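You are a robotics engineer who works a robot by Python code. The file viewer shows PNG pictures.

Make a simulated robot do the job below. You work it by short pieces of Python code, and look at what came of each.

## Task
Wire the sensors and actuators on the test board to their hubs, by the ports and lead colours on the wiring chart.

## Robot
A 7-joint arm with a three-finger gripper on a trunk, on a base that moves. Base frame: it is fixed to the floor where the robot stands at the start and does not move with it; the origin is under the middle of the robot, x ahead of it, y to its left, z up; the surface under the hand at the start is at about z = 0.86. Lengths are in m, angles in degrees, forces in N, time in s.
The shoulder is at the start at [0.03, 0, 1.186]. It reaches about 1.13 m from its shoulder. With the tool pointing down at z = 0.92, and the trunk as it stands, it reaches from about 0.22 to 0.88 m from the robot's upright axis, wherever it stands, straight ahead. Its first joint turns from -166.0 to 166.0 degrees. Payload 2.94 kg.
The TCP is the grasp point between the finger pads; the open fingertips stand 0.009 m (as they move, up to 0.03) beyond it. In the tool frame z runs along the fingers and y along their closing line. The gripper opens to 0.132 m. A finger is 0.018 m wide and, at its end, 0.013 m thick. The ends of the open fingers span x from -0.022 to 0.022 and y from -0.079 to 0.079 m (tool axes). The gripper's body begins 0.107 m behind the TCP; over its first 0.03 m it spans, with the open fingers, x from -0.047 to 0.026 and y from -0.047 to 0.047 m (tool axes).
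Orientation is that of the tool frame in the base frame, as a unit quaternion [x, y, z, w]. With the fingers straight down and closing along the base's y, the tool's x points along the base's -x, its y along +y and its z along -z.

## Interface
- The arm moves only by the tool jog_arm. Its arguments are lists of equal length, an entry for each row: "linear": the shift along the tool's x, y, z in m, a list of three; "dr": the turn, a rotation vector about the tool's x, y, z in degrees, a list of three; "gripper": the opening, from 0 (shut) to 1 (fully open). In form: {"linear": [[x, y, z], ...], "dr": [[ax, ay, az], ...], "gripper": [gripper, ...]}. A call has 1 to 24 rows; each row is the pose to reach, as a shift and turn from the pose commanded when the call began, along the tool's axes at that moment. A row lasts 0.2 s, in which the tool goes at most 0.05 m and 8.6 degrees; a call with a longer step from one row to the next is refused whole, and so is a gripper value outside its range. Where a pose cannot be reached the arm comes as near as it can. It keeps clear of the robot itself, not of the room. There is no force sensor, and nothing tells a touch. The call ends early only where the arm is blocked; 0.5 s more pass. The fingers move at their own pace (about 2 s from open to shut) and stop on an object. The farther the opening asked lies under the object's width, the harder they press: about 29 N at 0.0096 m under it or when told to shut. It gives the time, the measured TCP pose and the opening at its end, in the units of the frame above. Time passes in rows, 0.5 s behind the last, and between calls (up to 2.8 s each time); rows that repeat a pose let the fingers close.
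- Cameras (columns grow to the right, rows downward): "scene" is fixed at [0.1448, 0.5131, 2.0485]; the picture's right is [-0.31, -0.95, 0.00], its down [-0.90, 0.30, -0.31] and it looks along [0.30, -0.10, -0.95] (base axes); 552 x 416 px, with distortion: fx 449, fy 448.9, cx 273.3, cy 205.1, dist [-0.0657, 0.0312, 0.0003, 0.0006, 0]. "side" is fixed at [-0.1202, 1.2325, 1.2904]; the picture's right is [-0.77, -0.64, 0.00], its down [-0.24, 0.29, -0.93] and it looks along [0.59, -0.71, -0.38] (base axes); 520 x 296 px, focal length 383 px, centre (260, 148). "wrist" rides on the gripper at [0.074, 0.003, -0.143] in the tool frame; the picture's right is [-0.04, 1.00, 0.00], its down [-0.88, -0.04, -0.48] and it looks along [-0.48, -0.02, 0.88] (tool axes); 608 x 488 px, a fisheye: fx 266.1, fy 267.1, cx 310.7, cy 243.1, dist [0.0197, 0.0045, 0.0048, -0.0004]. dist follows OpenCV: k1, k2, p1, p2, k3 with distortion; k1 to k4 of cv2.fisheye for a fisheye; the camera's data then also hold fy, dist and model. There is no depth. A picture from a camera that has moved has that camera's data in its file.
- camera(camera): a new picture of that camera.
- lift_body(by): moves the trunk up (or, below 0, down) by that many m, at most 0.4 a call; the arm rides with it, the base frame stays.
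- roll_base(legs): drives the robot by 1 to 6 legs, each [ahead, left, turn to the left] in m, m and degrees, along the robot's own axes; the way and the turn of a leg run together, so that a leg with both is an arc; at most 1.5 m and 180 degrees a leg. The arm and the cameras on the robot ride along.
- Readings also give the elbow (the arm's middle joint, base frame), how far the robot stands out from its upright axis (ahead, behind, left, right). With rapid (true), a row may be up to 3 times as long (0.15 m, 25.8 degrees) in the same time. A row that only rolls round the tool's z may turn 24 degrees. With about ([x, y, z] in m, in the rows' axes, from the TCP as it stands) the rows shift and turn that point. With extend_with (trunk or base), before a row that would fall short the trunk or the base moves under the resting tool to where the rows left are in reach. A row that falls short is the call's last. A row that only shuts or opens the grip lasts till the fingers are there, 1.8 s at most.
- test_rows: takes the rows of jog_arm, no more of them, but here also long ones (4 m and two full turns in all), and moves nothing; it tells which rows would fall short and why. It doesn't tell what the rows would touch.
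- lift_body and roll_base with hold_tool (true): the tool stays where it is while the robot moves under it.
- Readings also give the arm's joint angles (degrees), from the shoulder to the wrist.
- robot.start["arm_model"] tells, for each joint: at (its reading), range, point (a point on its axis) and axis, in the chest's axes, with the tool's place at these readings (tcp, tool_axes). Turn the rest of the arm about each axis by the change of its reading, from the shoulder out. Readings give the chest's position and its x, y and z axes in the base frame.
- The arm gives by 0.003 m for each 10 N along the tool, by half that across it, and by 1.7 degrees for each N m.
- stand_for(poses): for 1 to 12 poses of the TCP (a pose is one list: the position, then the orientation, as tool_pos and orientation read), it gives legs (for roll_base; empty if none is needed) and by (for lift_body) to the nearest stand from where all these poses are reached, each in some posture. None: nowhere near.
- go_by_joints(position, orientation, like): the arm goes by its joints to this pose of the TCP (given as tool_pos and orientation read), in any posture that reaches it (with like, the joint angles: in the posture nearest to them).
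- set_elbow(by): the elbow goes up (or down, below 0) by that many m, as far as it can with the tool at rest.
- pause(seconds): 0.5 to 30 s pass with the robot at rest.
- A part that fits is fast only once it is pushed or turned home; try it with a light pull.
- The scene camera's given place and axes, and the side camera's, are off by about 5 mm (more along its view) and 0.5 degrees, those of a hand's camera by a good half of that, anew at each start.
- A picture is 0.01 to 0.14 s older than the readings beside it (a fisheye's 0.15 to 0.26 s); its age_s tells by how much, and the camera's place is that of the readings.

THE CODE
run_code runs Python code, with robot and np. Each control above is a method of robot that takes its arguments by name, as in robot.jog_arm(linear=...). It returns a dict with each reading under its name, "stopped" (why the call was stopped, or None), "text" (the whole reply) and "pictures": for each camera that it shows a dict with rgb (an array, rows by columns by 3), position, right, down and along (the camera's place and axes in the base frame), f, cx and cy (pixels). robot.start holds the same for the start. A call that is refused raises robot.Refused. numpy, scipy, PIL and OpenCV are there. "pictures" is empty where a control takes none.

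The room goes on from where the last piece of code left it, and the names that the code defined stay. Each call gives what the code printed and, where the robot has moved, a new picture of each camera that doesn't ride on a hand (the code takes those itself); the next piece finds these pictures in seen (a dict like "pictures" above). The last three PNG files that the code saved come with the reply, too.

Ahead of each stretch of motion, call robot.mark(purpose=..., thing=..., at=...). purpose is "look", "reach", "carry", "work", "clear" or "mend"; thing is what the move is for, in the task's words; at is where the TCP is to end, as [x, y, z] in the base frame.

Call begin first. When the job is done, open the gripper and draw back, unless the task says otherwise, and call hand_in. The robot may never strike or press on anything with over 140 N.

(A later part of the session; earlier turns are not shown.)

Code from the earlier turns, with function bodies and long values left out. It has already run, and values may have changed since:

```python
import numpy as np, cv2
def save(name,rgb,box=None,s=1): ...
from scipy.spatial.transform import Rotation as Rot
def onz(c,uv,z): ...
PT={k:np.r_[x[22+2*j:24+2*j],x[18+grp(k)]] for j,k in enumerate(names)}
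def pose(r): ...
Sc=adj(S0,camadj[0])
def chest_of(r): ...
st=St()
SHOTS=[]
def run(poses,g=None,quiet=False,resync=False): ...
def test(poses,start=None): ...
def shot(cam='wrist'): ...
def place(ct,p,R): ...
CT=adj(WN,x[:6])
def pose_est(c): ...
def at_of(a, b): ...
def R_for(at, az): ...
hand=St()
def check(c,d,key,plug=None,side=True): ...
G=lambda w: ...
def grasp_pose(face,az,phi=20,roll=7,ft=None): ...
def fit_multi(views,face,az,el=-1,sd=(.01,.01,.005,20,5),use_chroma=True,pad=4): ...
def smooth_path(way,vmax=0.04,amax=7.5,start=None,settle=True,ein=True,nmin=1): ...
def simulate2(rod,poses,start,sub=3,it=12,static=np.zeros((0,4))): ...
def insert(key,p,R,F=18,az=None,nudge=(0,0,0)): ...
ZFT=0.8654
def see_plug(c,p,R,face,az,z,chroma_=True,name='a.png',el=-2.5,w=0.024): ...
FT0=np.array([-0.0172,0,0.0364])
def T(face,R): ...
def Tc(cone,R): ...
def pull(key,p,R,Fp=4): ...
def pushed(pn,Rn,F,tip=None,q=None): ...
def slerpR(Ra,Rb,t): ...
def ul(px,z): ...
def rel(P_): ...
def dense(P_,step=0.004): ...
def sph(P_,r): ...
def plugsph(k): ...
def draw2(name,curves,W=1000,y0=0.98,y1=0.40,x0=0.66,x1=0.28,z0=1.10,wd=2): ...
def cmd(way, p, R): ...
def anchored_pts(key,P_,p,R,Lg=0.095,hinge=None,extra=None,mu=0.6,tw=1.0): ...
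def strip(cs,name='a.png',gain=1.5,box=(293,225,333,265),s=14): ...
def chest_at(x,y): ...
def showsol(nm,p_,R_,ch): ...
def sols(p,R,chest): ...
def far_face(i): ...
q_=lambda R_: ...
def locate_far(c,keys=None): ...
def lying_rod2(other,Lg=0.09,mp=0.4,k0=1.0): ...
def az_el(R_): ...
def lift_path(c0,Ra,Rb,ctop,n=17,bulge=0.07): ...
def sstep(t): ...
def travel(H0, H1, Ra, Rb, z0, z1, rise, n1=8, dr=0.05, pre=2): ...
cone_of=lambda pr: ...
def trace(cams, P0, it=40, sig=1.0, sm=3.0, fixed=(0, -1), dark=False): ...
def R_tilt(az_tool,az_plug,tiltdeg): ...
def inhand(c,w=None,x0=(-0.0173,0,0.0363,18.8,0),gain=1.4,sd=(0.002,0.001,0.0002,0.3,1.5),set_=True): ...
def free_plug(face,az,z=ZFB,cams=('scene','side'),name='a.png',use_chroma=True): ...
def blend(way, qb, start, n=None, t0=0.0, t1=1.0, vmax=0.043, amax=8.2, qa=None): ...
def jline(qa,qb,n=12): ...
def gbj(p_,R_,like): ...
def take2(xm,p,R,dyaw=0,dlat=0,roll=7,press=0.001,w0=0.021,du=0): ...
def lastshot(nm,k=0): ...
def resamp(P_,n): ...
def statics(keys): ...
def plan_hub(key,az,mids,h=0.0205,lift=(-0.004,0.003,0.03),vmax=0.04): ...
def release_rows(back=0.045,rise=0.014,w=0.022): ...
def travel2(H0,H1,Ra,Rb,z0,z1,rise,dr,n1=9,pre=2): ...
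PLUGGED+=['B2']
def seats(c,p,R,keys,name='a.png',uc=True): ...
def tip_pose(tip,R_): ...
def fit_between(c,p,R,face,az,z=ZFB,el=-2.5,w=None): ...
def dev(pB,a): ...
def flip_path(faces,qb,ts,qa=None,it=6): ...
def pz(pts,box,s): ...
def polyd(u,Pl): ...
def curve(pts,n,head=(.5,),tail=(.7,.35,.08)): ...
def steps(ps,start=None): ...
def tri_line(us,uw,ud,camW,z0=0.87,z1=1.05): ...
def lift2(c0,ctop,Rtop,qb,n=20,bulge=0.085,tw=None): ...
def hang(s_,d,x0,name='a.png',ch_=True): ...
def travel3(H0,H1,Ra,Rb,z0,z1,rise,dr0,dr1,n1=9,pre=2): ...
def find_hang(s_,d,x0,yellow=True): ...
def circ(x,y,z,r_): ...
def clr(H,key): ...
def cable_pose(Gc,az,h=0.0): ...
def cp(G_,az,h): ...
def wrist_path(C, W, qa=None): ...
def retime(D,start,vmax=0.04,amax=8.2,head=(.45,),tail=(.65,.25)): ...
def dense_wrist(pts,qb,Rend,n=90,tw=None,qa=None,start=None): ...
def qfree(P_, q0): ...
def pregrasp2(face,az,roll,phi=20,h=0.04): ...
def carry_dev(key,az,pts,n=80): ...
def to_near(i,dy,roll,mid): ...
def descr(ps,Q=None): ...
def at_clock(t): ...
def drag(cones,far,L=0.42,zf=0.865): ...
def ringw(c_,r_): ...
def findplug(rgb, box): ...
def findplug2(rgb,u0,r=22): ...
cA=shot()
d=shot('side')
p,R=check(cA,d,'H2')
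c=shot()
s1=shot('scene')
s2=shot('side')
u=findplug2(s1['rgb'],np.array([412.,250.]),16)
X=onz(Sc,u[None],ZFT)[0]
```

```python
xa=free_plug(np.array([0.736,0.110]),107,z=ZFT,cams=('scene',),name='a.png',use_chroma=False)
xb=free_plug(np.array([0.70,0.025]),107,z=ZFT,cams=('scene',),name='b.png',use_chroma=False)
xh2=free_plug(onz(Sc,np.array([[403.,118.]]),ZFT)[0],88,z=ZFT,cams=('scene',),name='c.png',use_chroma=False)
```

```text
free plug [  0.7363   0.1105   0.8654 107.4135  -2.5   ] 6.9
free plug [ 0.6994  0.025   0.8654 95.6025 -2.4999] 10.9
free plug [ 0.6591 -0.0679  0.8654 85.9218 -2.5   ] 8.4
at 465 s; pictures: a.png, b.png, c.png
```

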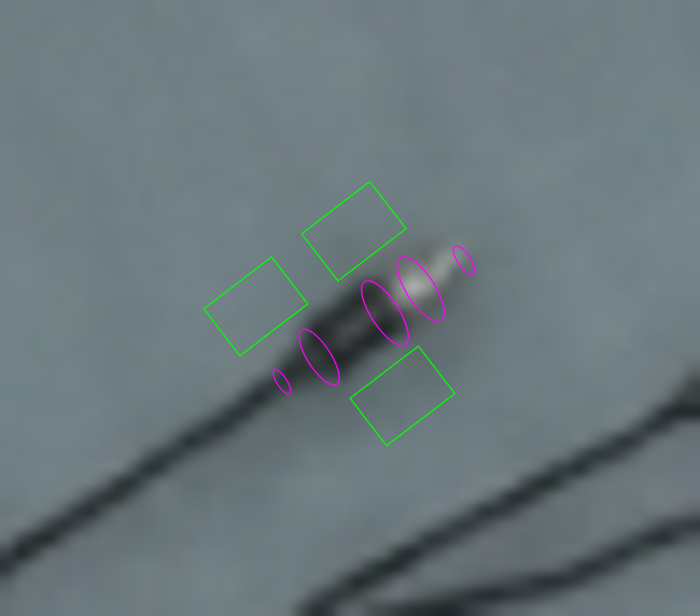

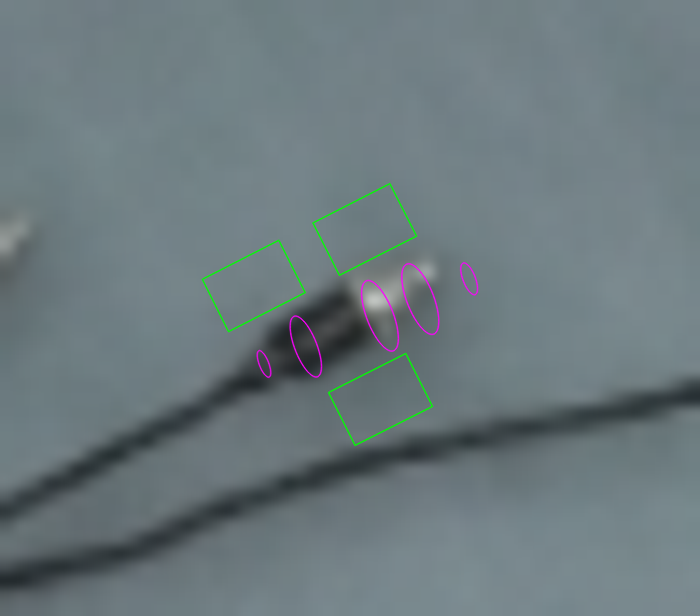

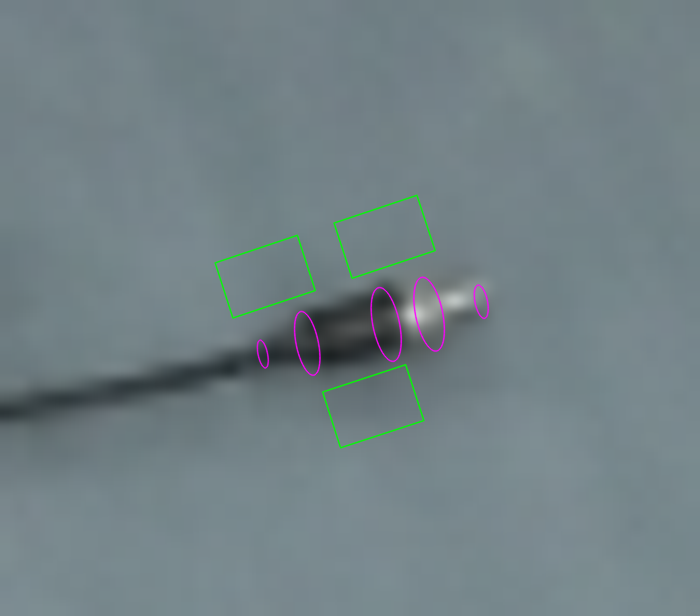

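```python
ft_keep,at_keep=hand.ft.copy(),hand.at.copy()
hand.ft=np.array([-0.017,-0.0003,0.0364]);hand.at=at_of(19,0)
fb=np.array([0.701,0.031,ZFT]);ab=104
gb=grasp_pose(fb,ab)
ch=chest_of(st.r)
print(np.round(qfree(gb,np.array([20,60,20,70,-10,45,60.])),0))
def hub_path(g0,az0,key,az,pts,tilts,azp,n=70,start=None,h=0.05):
    # cone path through pts; the plug's tilt (deg) and lean azimuth are given at the same points
    Rd=R_for(hand.at,az);c0=cone_of(g0);ce=cone_of(T(PT[key]+[0,0,h],Rd));P_=np.array([c0]+list(pts)+[ce])
    s=np.r_[0,np.cumsum(np.linalg.norm(np.diff(P_,axis=0),axis=1))];s/=s[-1]
    C,t=curve(P_,n,head=(),tail=())
    from scipy.interpolate import PchipInterpolator as PI
    a0=g0[1]@hand.at;t0=np.degrees(np.arccos(a0[2]))
    tl=PI(s,[t0]+list(tilts)+[0])(t);ap=PI(s,[az0]+list(azp)+[azp[-1]])(t);at_=az0+(az-az0)*t
    E=Rot.from_matrix(g0[1]@R_tilt(az0,az0,t0).T).as_rotvec()
    return [Tc(c_,Rot.from_rotvec(E*max(0,1-tt/0.7)).as_matrix()@R_tilt(a1,a2,a3)) for c_,tt,a1,a2,a3 in zip(C,t,at_,ap,tl)]+[T(PT[key]+[0,0,0.024],Rd)],Rd
Pb=np.array([(0.535,0.422,0.965),(0.55,0.395,0.975),(0.575,0.34,0.95),(0.61,0.27,0.90),(0.64,0.20,0.865),(0.67,0.13,0.86)])
cands={'over':([(.675,.09,.96),(.60,.17,1.08),(.50,.28,1.12),(.43,.375,1.06)],[80,65,45,20],[104,100,95,90]),
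'low':([(.675,.09,.95),(.59,.16,1.03),(.49,.26,1.05),(.425,.365,1.025)],[80,62,42,18],[104,95,85,80]),
'late':([(.675,.09,.96),(.60,.17,1.08),(.50,.29,1.12),(.425,.39,1.06)],[85,78,65,38],[104,100,95,90])}
RES={}
for k,(pts,tl,azp) in cands.items():
    D,Rd=hub_path(gb,ab,'Q1',85,pts,tl,azp);ps=retime(D,gb,vmax=0.036,amax=7.5,tail=(.65,.35,.1))
    rod=anchored_pts('Y2',Pb,*gb);o=simulate2(rod,ps+[T(PT['Q1'],Rd)],gb);RES[k]=(ps,o)
    print(k,len(ps),'apex',np.round(o[-1][7],3))
    draw2(k+'.png',o[::3]+[o[-1]],W=800,y0=0.70,y1=0.0,x0=0.78,x1=0.28,z0=1.22)
```

```text
[ 12.  43.  20.  71. -28.  34.  87.]
over 22 apex [0.391 0.546 0.955]
low 20 apex [0.391 0.546 0.955]
late 25 apex [0.391 0.546 0.955]
at 465 s; pictures: over.png, low.png, late.png
```

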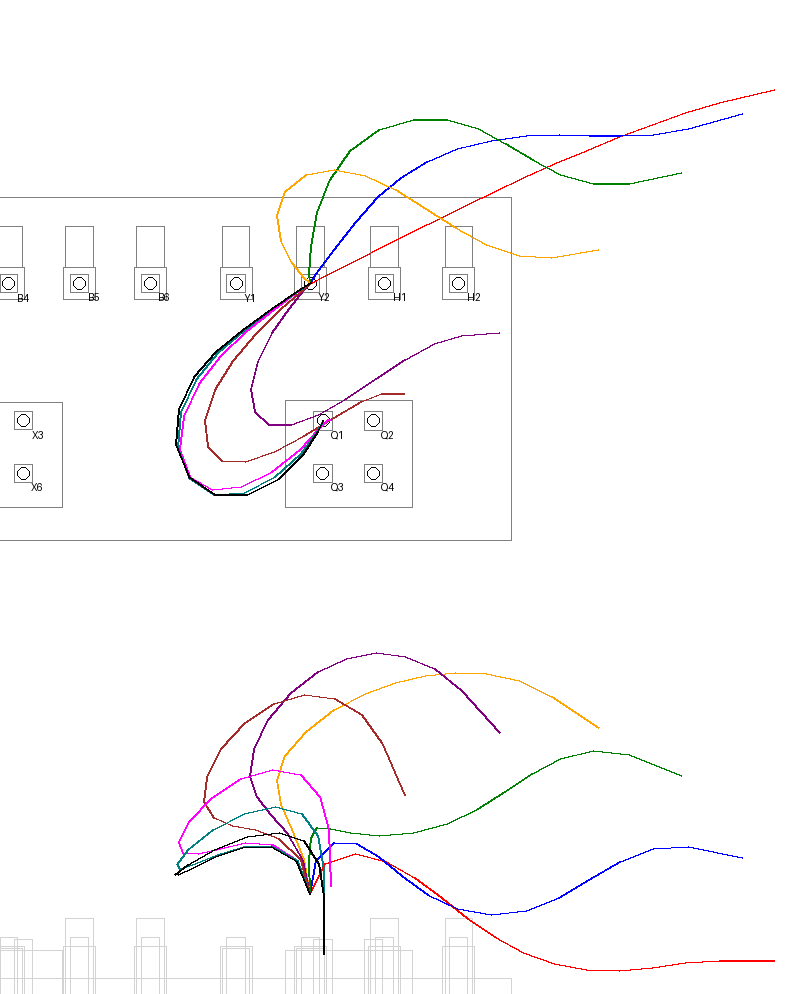

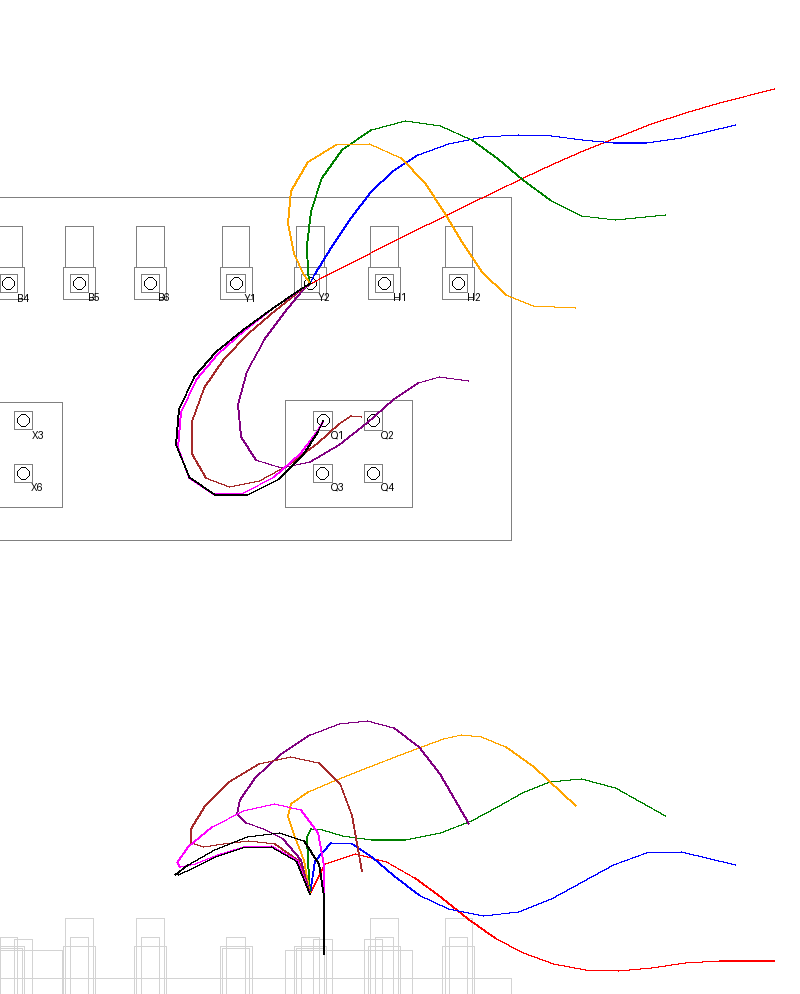

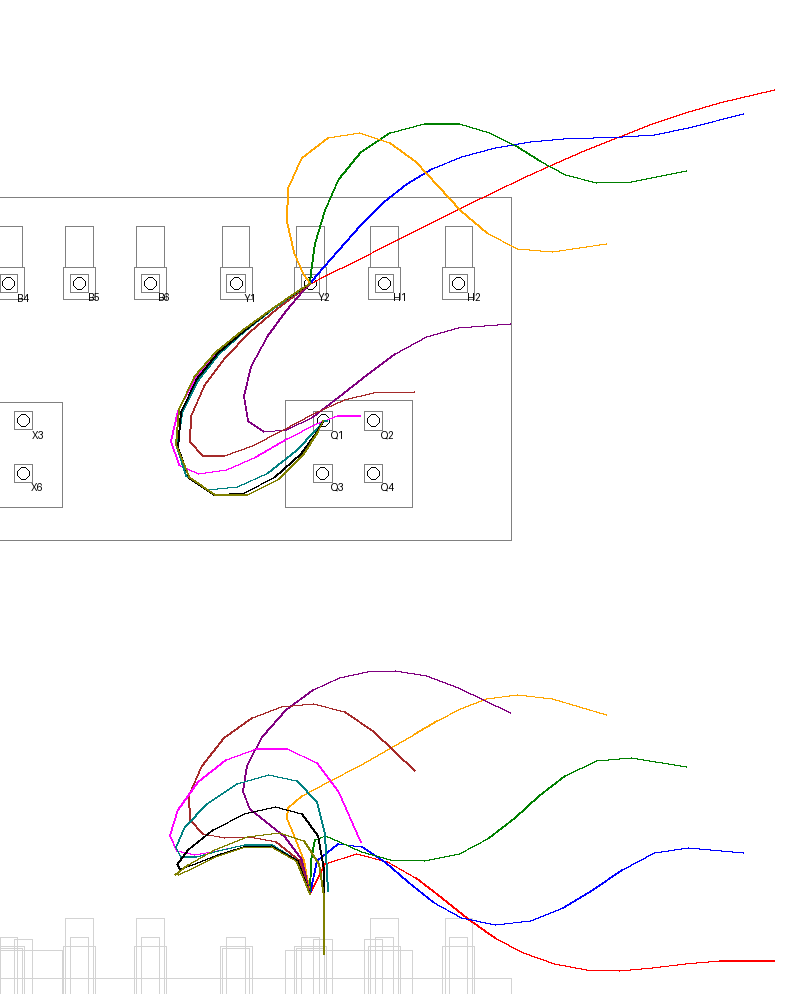

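```python
hand.ft,hand.at=ft_keep,at_keep
def to_free(f,a,roll,mids,back=0.035,rise=0.02,w=0.021,us=None):
    pre_,gs,w1=release_rows(back,rise,w)
    pg,Rg=pregrasp2(f,a,roll);us=np.linspace(0,1,len(mids)+2)[1:-1] if us is None else us
    way=[w1]+[T(np.array(m),slerpR(w1[1],Rg,u_)) for m,u_ in zip(mids,us)]+[(pg,Rg)]
    ps=smooth_path(way,start=st.neutral,vmax=0.044,amax=8)
    print(len(ps),steps(pre_+ps));descr(ps[::2]);print(test(pre_+ps));return pre_,gs,ps
pre_,gs,ps=to_free(fb,ab,7,[(0.56,0.15,0.985)])
```

```text
17 (np.float64(0.0284), np.float64(7.62))
[0.52  0.285 0.947] plug az  -61 tilt   0 | fingers az   45 pitch  19 [ 28.  36.  23. 118. 105.  70.   4.   0.]
[0.522 0.253 0.969] plug az   80 tilt  11 | fingers az   47 pitch  28 [ 30.  30.  18. 118.  95.  60.  10.   0.]
[0.537 0.225 0.985] plug az   83 tilt  25 | fingers az   49 pitch  40 [ 28.  27.  12. 116.  81.  49.  19.   0.]
[0.552 0.195 1.002] plug az   87 tilt  39 | fingers az   47 pitch  53 [ 26.  26.   6. 113.  62.  41.  32.   0.]
[0.578 0.164 0.996] plug az   90 tilt  52 | fingers az   40 pitch  64 [ 22.  29.   2. 108.  41.  36.  45.   0.]
[0.616 0.133 0.964] plug az   94 tilt  66 | fingers az   19 pitch  74 [ 18.  36.  -0. 100.  18.  32.  59.   0.]
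[0.655 0.1   0.932] plug az   99 tilt  79 | fingers az  -28 pitch  76 [14. 43. -1. 93. -6. 32. 75.  0.]
[0.686 0.072 0.909] plug az  103 tilt  90 | fingers az  -55 pitch  70 [ 12.  49.  -2.  86. -25.  34.  85.   0.]
[0.69  0.069 0.905] plug az  104 tilt  91 | fingers az  -57 pitch  69 [ 11.  49.  -2.  85. -27.  35.  87.   0.]
every row is in reach
at 465 s; pictures: scene, side
```

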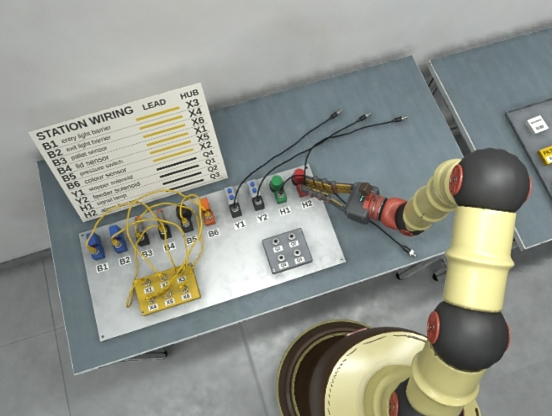

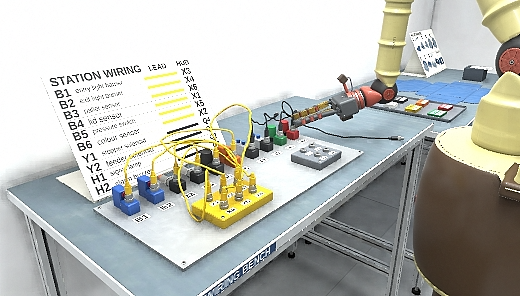

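```python
pre_,gs,ps=to_free(fb,ab,7,[(0.56,0.15,0.99)],back=0.032,rise=0.03)
robot.mark(purpose='clear',thing='plug in H2',at=ps[1][0].tolist())
r=run(pre_,g=gs)
robot.mark(purpose='reach',thing="free plug of Y2's black lead",at=ps[-1][0].tolist())
r=run(ps,g=[G(0.021)]*3+[G(0.023)]*(len(ps)-3))
c=shot();p,R=pose_est(c);print(p-st.pc);xm=see_plug(c,p,R,fb,ab,ZFT,chroma_=False,w=0.022)
save('w.png',c['rgb'],None,2)
```

```text
17 (np.float64(0.0289), np.float64(7.67))
[0.522 0.288 0.951] plug az  -64 tilt   0 | fingers az   45 pitch  19 [ 28.  35.  22. 118. 106.  70.   5.   0.]
[0.523 0.256 0.977] plug az   80 tilt  10 | fingers az   47 pitch  28 [ 30.  30.  17. 119.  95.  60.  11.   0.]
[0.538 0.227 0.992] plug az   83 tilt  24 | fingers az   49 pitch  40 [ 28.  27.  11. 116.  81.  49.  20.   0.]
[0.552 0.196 1.007] plug az   87 tilt  38 | fingers az   47 pitch  52 [ 26.  26.   6. 113.  62.  42.  32.   0.]
[0.577 0.164 1.001] plug az   90 tilt  52 | fingers az   41 pitch  64 [ 22.  29.   2. 108.  41.  37.  45.   0.]
[0.616 0.133 0.967] plug az   94 tilt  66 | fingers az   19 pitch  74 [ 18.  35.  -0. 100.  18.  33.  59.   0.]
[0.654 0.1   0.934] plug az   99 tilt  79 | fingers az  -28 pitch  76 [14. 42. -1. 93. -6. 32. 75.  0.]
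[0.686 0.072 0.909] plug az  103 tilt  90 | fingers az  -55 pitch  70 [ 12.  49.  -2.  86. -25.  34.  85.   0.]
[0.69  0.069 0.905] plug az  104 tilt  91 | fingers az  -57 pitch  69 [ 11.  49.  -2.  85. -27.  35.  87.   0.]
every row is in reach
t 466.1 p [0.5141 0.2778 0.9278] err mm [ 0.3 -1.   2.7] deg [-0.09 -0.03  0.22] w 0.0205 q [25.9, 37.0, 22.9, 116.4, 107.7, 70.1, 3.9] chest z 1.1702
t 469.8 p [0.6914 0.0572 0.9364] err mm [ 2.2 -1.9  2.2] deg [-0.01 -0.06  0.05] w 0.0229 q [11.7, 47.2, 0.9, 84.6, -27.0, 34.7, 86.2] chest z 1.1706
[ 0.0019 -0.0024  0.0024]
plug [  0.7031   0.0282   0.8654 105.1647  -2.5001] rms 13.2 moved [ 2.1 -2.8 -0. ]
at 470 s; pictures: scene, side, a.png, w.png
```

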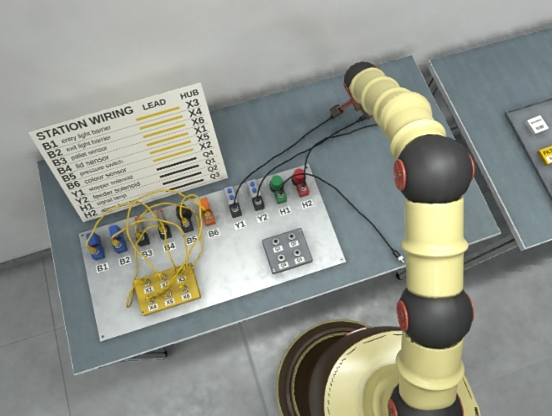

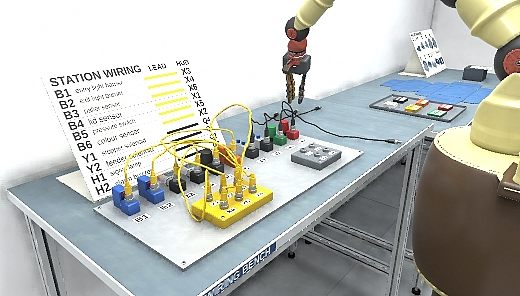

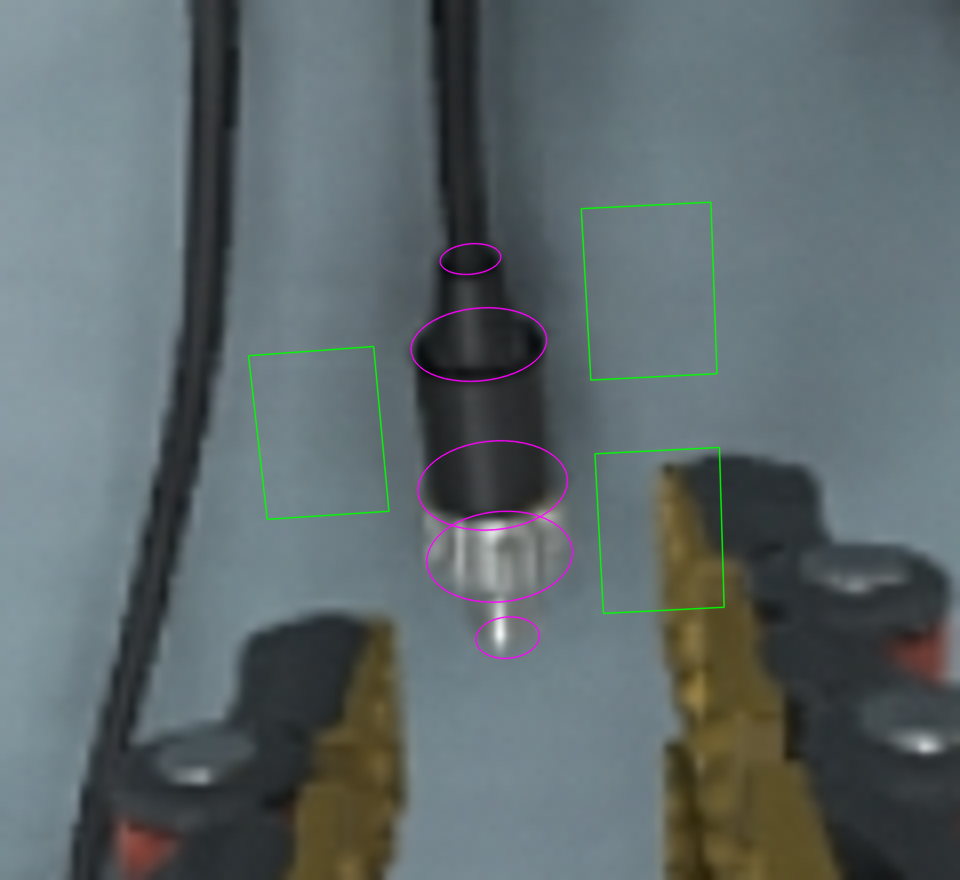

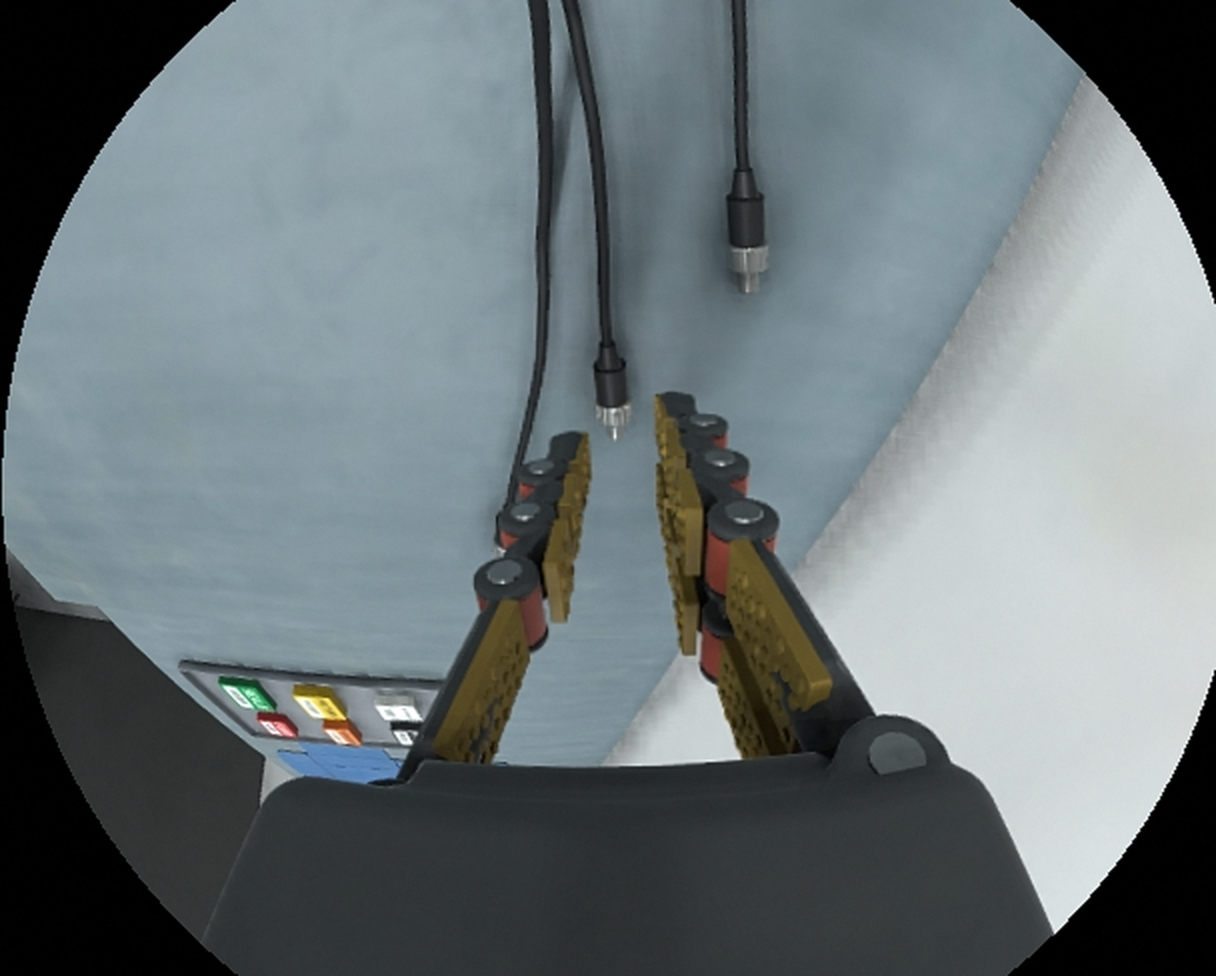

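```python
cam=place(CT,p,R)
for f0,a0 in[(xm[:3],xm[3]),(xa[:3],xa[3])]:
    x_,e=fit_multi([(cam,c['rgb'])],np.r_[f0[:2],ZFT],a0,-2.5,sd=(.01,.01,1e-5,20,1e-2),use_chroma=False);print(x_,e)
    x_,e=fit_multi([(cam,c['rgb'])],x_[:3],x_[3],-2.5,sd=(.01,.01,0.01,20,1e-2),use_chroma=False);print('  free z',x_,e)
print(xa)
```

```text
[  0.7031   0.0282   0.8654 105.1647  -2.5   ] 13.221414785398752
  free z [  0.7051   0.023    0.8578 105.4148  -2.5001] 12.691513718168613
[  0.7384   0.1066   0.8654 109.2708  -2.5001] 10.447309531730264
  free z [  0.74     0.1057   0.8619 109.3831  -2.5   ] 10.034628995031236
[  0.7363   0.1105   0.8654 107.4135  -2.5   ]
at 470 s; pictures: none, as the robot has not moved
```

```python
W=[(i,s) for i,s in enumerate(SHOTS) if s['name']=='wrist' and abs(pose(s['r'])[0][2]-0.936)<0.003 and s['r']['width']>0.02 and s['r']['clock']>340]
for i,s in W:
    p_,R_=pose_est(s);cam_=place(CT,p_,R_);a_=R_@at_of(19,0);az_=np.degrees(np.arctan2(a_[1],a_[0]));f0=p_+R_@FT0;f0=f0+R_[:,2]*[1,1,0]*0.01+0.002*R_[:,0];f0[2]=ZFT
    x_,e=fit_multi([(cam_,s['rgb'])],f0,az_,-2.5,sd=(.01,.01,1e-5,20,1e-2),use_chroma=False)
    x2,e2=fit_multi([(cam_,s['rgb'])],x_[:3],x_[3],-2.5,sd=(.01,.01,0.01,20,1e-2),use_chroma=False);print(i,s['r']['clock'],np.round(p_,4),x_,round(e,1),'free z',round(x2[2],4),round(e2,1))
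```

```text
277 357.8 [0.3266 0.1416 0.9356] [ 0.2934  0.1388  0.8654  1.286  -2.4999] 13.8 free z 0.8611 13.2
285 377.5 [0.3255 0.0705 0.9362] [ 0.2936  0.0663  0.8654 -0.0182 -2.4999] 13.7 free z 0.8595 12.8
298 397.6 [ 0.3259 -0.0383  0.9363] [ 0.2923 -0.0421  0.8654  0.4522 -2.4998] 13.9 free z 0.8589 13.0
313 426.4 [ 0.3032 -0.1194  0.9355] [ 0.2698 -0.1212  0.8654 -0.9758 -2.4998] 16.5 free z 0.8602 15.4
340 469.8 [0.691  0.0568 0.9366] [  0.7031   0.0283   0.8654 104.9835  -2.4999] 13.2 free z 0.8614 12.9
at 470 s; pictures: none, as the robot has not moved
```

```python
c=take2(xm,p,R,dyaw=0,roll=7,w0=0.021)
```

```text
t 475.0 p [0.6908 0.0571 0.8927] err mm [ 0.4 -0.2  2.6] deg [ 0.02 -0.07  0.03] w 0.013 q [11.9, 49.8, 2.8, 83.8, -29.1, 31.0, 87.6] chest z 1.1706
tilt [-0.1  0.1]
in hand [-0.0181 -0.0009  0.0367 18.9931  1.2067] 14.0
at 475 s; pictures: scene, side, a.png
```

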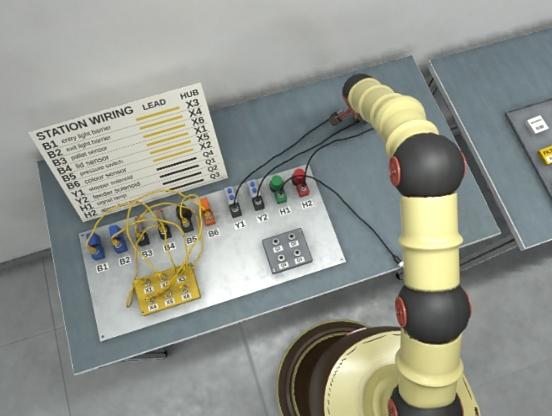

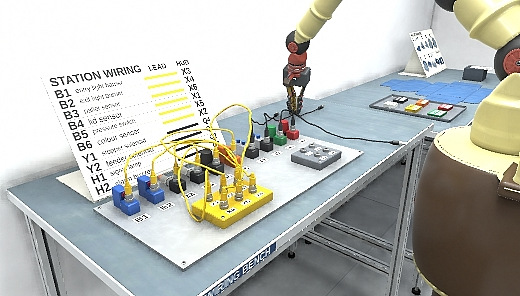

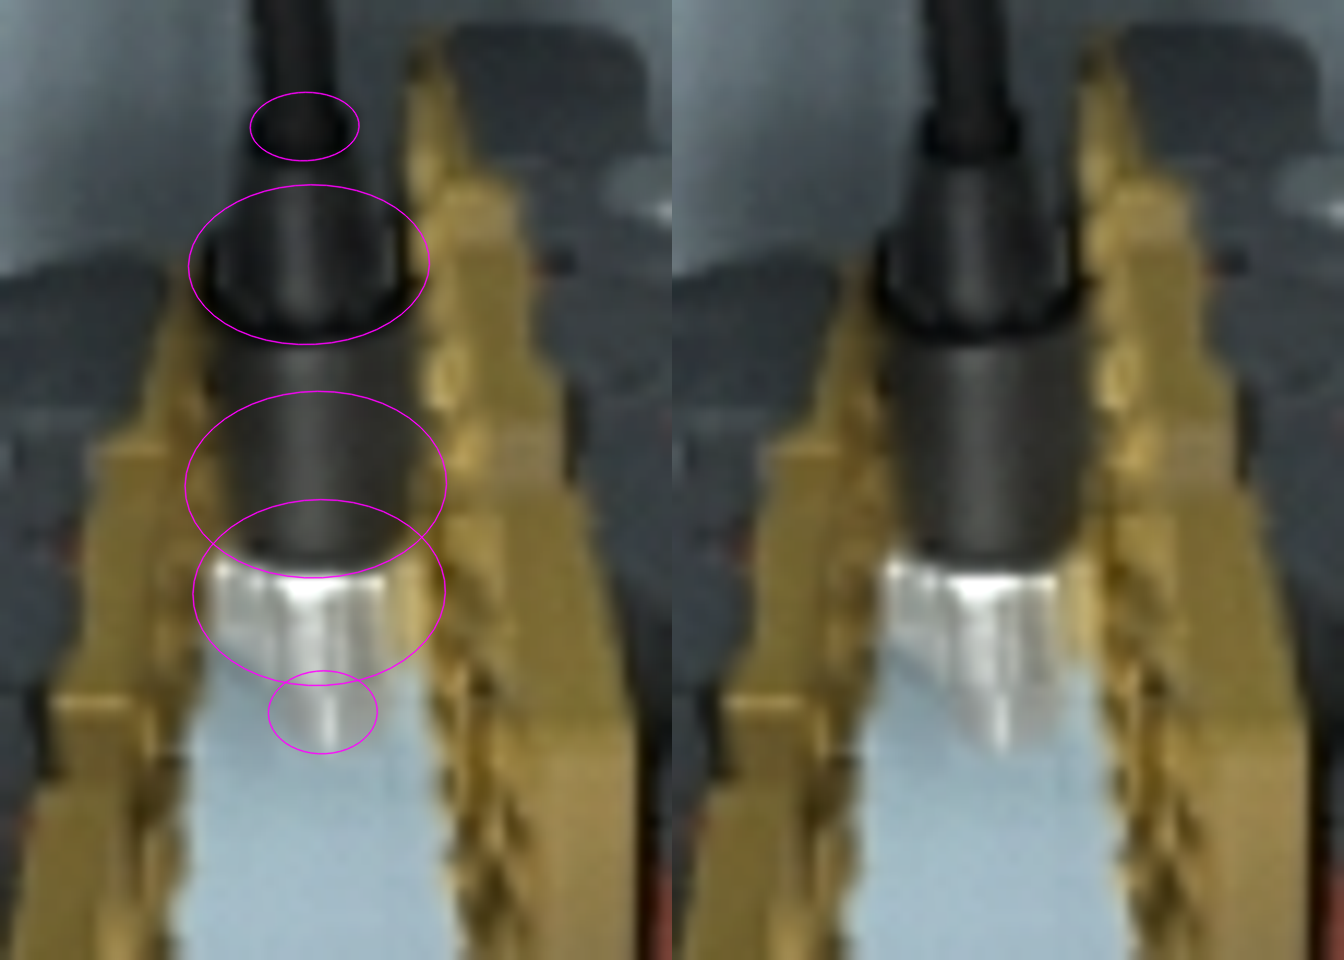

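```python
hand.ft=np.array([-0.0181,-0.0003,0.0367]);hand.at=at_of(19,0)
g0=(st.pc,st.Rc);a0=st.Rc@hand.at;az0=np.degrees(np.arctan2(a0[1],a0[0]));print(az0)
D,Rd=hub_path(g0,az0,'Q1',85,[(.672,.09,.975),(.595,.16,1.10),(.495,.27,1.145),(.428,.372,1.08)],[78,62,44,20],[104,100,95,90])
ps=retime(D,g0,vmax=0.036,amax=7.5,tail=(.65,.35,.1));print(len(ps),steps(ps));descr(ps[::2]);print(test(ps))
rod=anchored_pts('Y2',Pb,*g0);o=simulate2(rod,ps+[T(PT['Q1'],Rd)],g0);draw2('a.png',o[::3]+[o[-1]],W=800,y0=0.70,y1=0.0,x0=0.78,x1=0.28,z0=1.25)
```

```text
104.97742364454645
23 (np.float64(0.0348), np.float64(6.11))
[0.69  0.068 0.877] plug az  105 tilt  89 | fingers az  -54 pitch  71 [ 12.  50.   2.  84. -25.  32.  83.   0.]
[0.68  0.082 0.947] plug az  105 tilt  81 | fingers az  -40 pitch  77 [14. 45. -1. 84. -8. 40. 68.  0.]
[0.657 0.103 1.012] plug az  105 tilt  74 | fingers az   -8 pitch  82 [16. 41. -3. 85.  1. 49. 61.  0.]
[0.623 0.134 1.068] plug az  103 tilt  67 | fingers az   43 pitch  82 [16. 36. -5. 88.  8. 57. 59.  0.]
[0.581 0.173 1.112] plug az  101 tilt  60 | fingers az   73 pitch  77 [17. 30. -5. 92. 14. 63. 58.  0.]
[0.536 0.221 1.14 ] plug az   98 tilt  52 | fingers az   84 pitch  70 [17. 25. -5. 98. 21. 67. 58.  0.]
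[0.491 0.276 1.144] plug az   95 tilt  43 | fingers az   88 pitch  62 [ 16.  20.  -3. 106.  30.  68.  56.   0.]
[0.454 0.328 1.121] plug az   92 tilt  32 | fingers az   89 pitch  51 [ 17.  18.   0. 114.  41.  67.  49.   0.]
[0.428 0.372 1.08 ] plug az   90 tilt  20 | fingers az   88 pitch  39 [ 17.  20.   5. 120.  55.  66.  36.   0.]
[0.416 0.402 1.025] plug az   90 tilt   8 | fingers az   86 pitch  27 [ 18.  28.  11. 121.  67.  69.  20.   0.]
[0.412 0.417 0.975] plug az  156 tilt   0 | fingers az   85 pitch  19 [ 18.  37.  16. 117.  73.  74.  10.   0.]
[0.412 0.417 0.959] plug az  156 tilt   0 | fingers az   85 pitch  19 [ 18.  39.  16. 116.  74.  73.   9.   0.]
every row is in reach
at 478 s; pictures: scene, side, a.png
```

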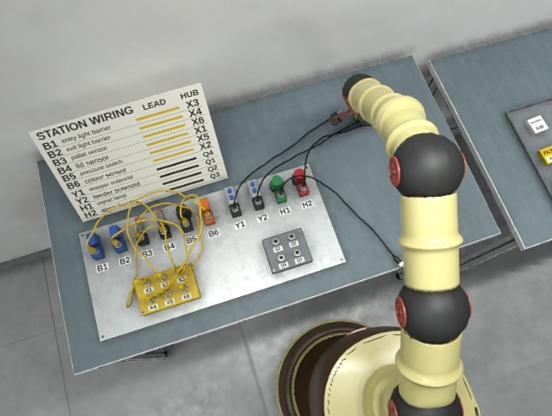

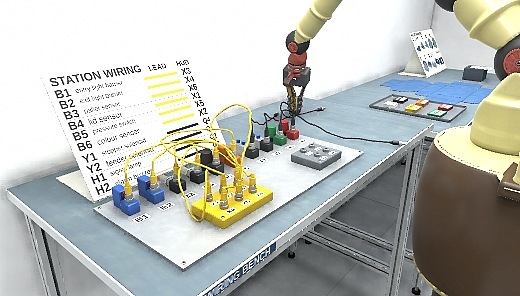

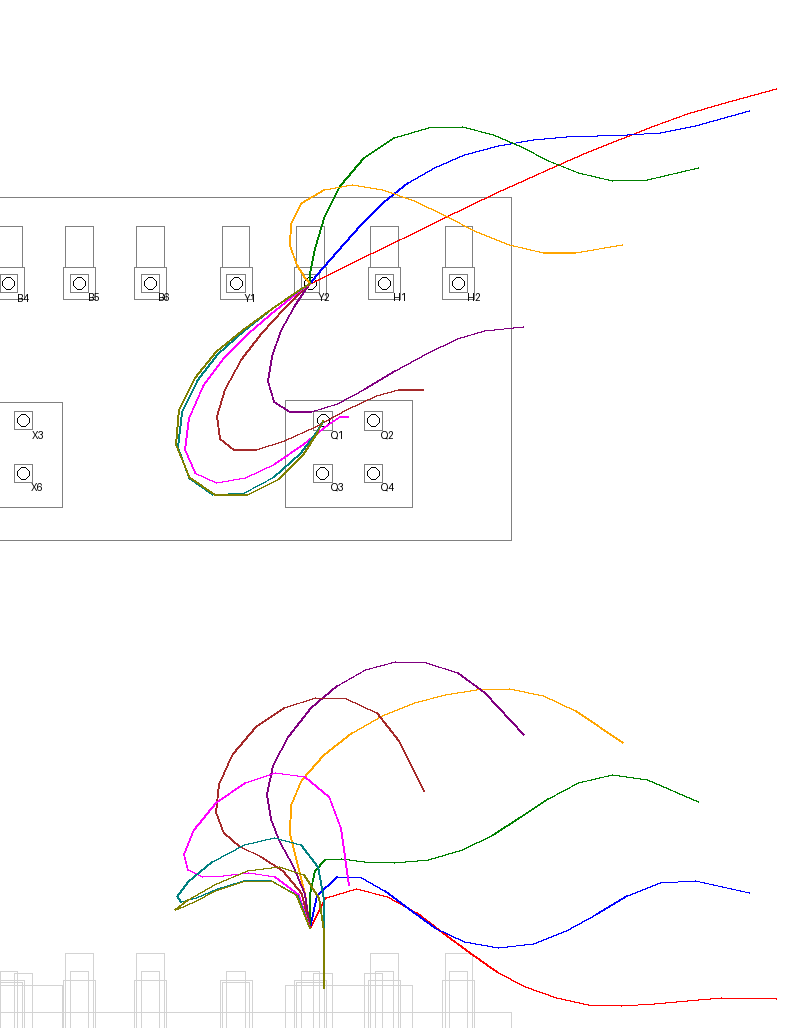

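```python
robot.mark(purpose='carry',thing="Y2's black lead to hub port Q1",at=ps[-1][0].tolist())
r=run(ps);c=shot();d=shot('side')
x=inhand(c,x0=(-0.0181,-0.0003,0.0367,19.0,0),gain=1.8,set_=False)
p,R=check(c,d,'Q1');save('w.png',c['rgb'],None,2)
```

```text
t 483.7 p [0.4086 0.3883 0.9539] err mm [-0.8 -0.3  2.9] deg [-0.29  0.08  0.17] w 0.013 q [18.6, 36.5, 20.9, 113.3, 73.3, 73.2, 9.2] chest z 1.179
in hand [-0.0182 -0.0004  0.0367 18.7362  0.122 ] 16.0
  locate ['Q1', 'Q2'] d mm [ 1.1 -1.2 -0.3] deg [-0.01 -0.01  0.09] max res px 0.18 | true-cmd [ 0.4 -2.2  1.9] [-0.31  0.08  0.27]
tip-socket mm [ 0.2 -2.4 12.7] axis [0.1 0.3]
at 484 s; pictures: scene, side, a.png, b.png, w.png
```

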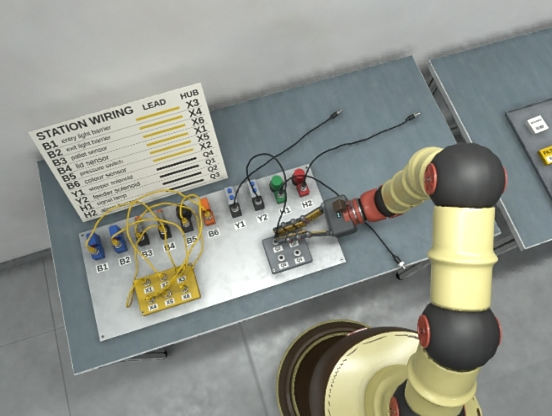

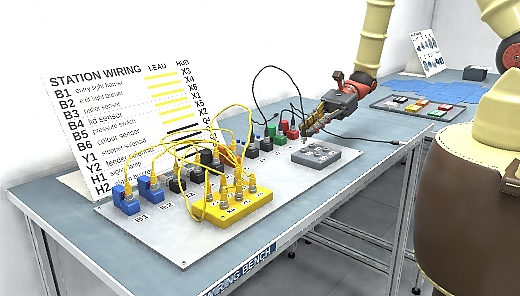

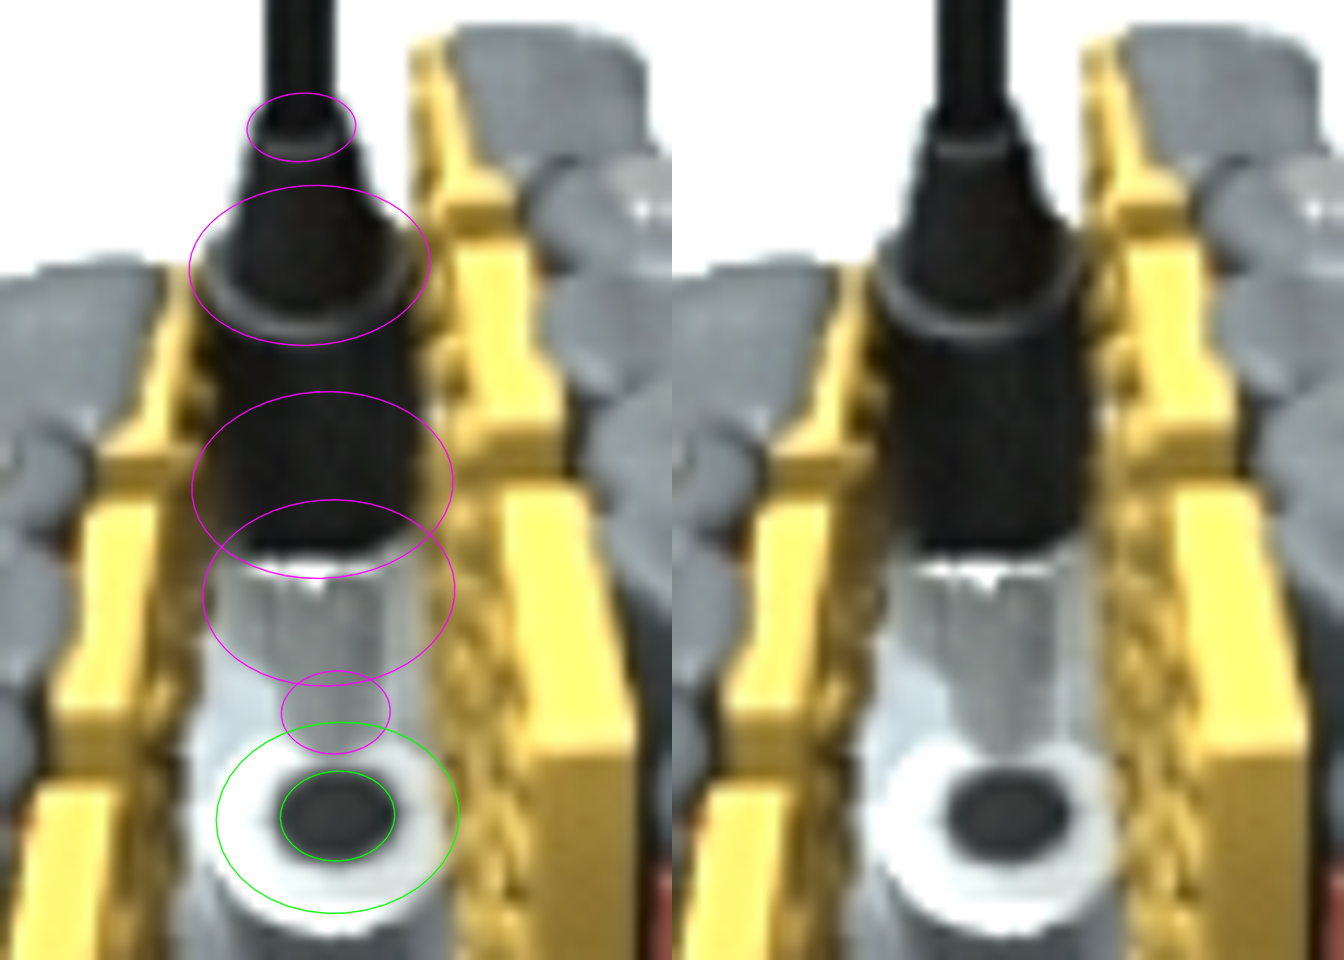

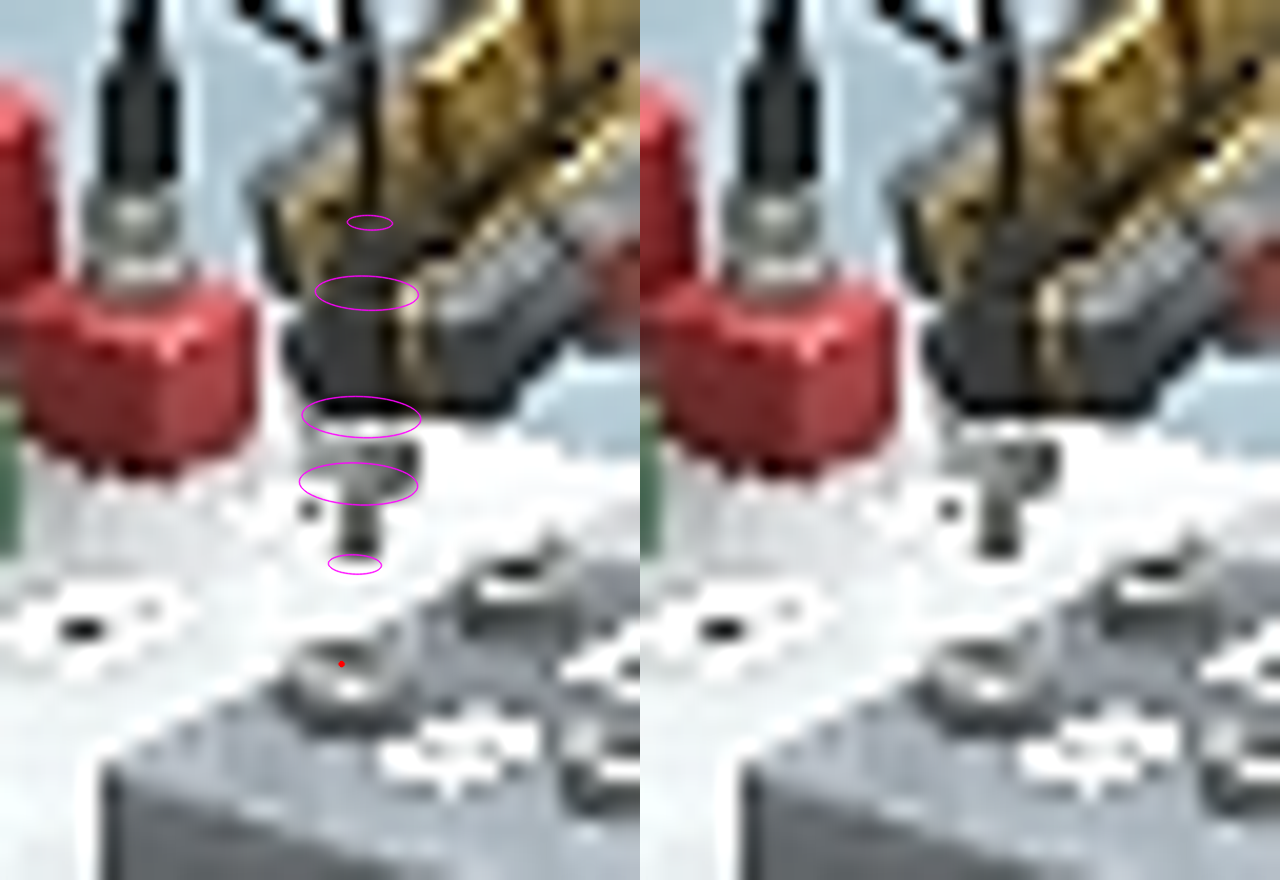

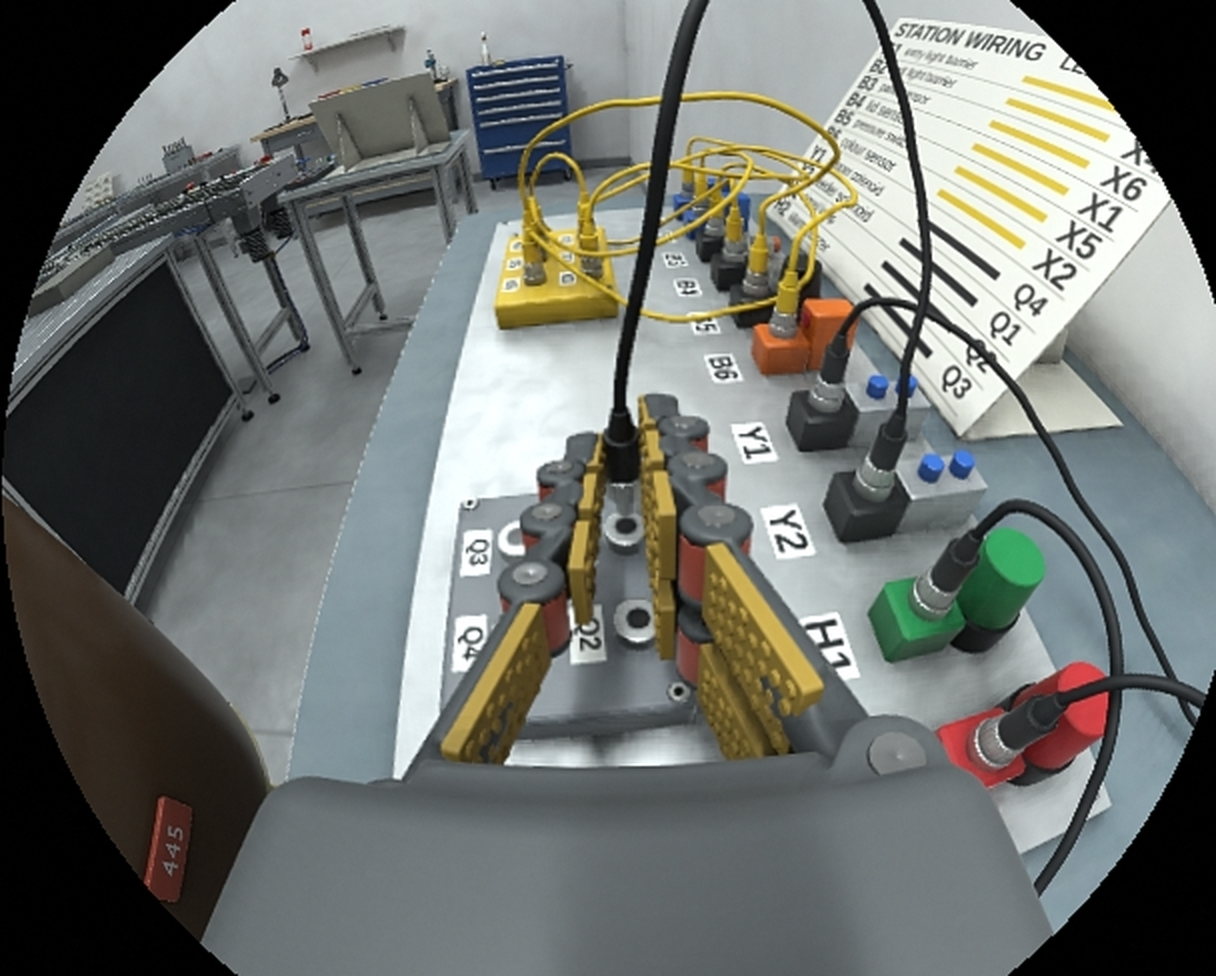

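```python
seats(c,p,R,['Y1','Y2','H1','B6'])
print([k for k in PT])
```

```text
Y1 gap mm -0.46 rms 24.5
Y2 gap mm 0.15 rms 20.8
H1 gap mm 0.07 rms 19.1
B6 gap mm 0.92 rms 18.2
['B1', 'B2', 'B3', 'B4', 'B5', 'B6', 'H1', 'H2', 'Q1', 'Q2', 'Q3', 'Q4', 'X1', 'X2', 'X3', 'X4', 'X5', 'X6', 'Y1', 'Y2', 'c_bl', 'c_br', 'c_fl', 'c_fr', 'pf0', 'pf1', 'pf2', 'pf3', 'pf4', 'pf5', 'pf6', 'pf7', 'pf8', 'pf9', 'pn0', 'pn1', 'pn2', 'pn3', 'pn4', 'pn5', 'pn6', 'pn7', 'pn8', 'pn9']
at 484 s; pictures: a.png
```

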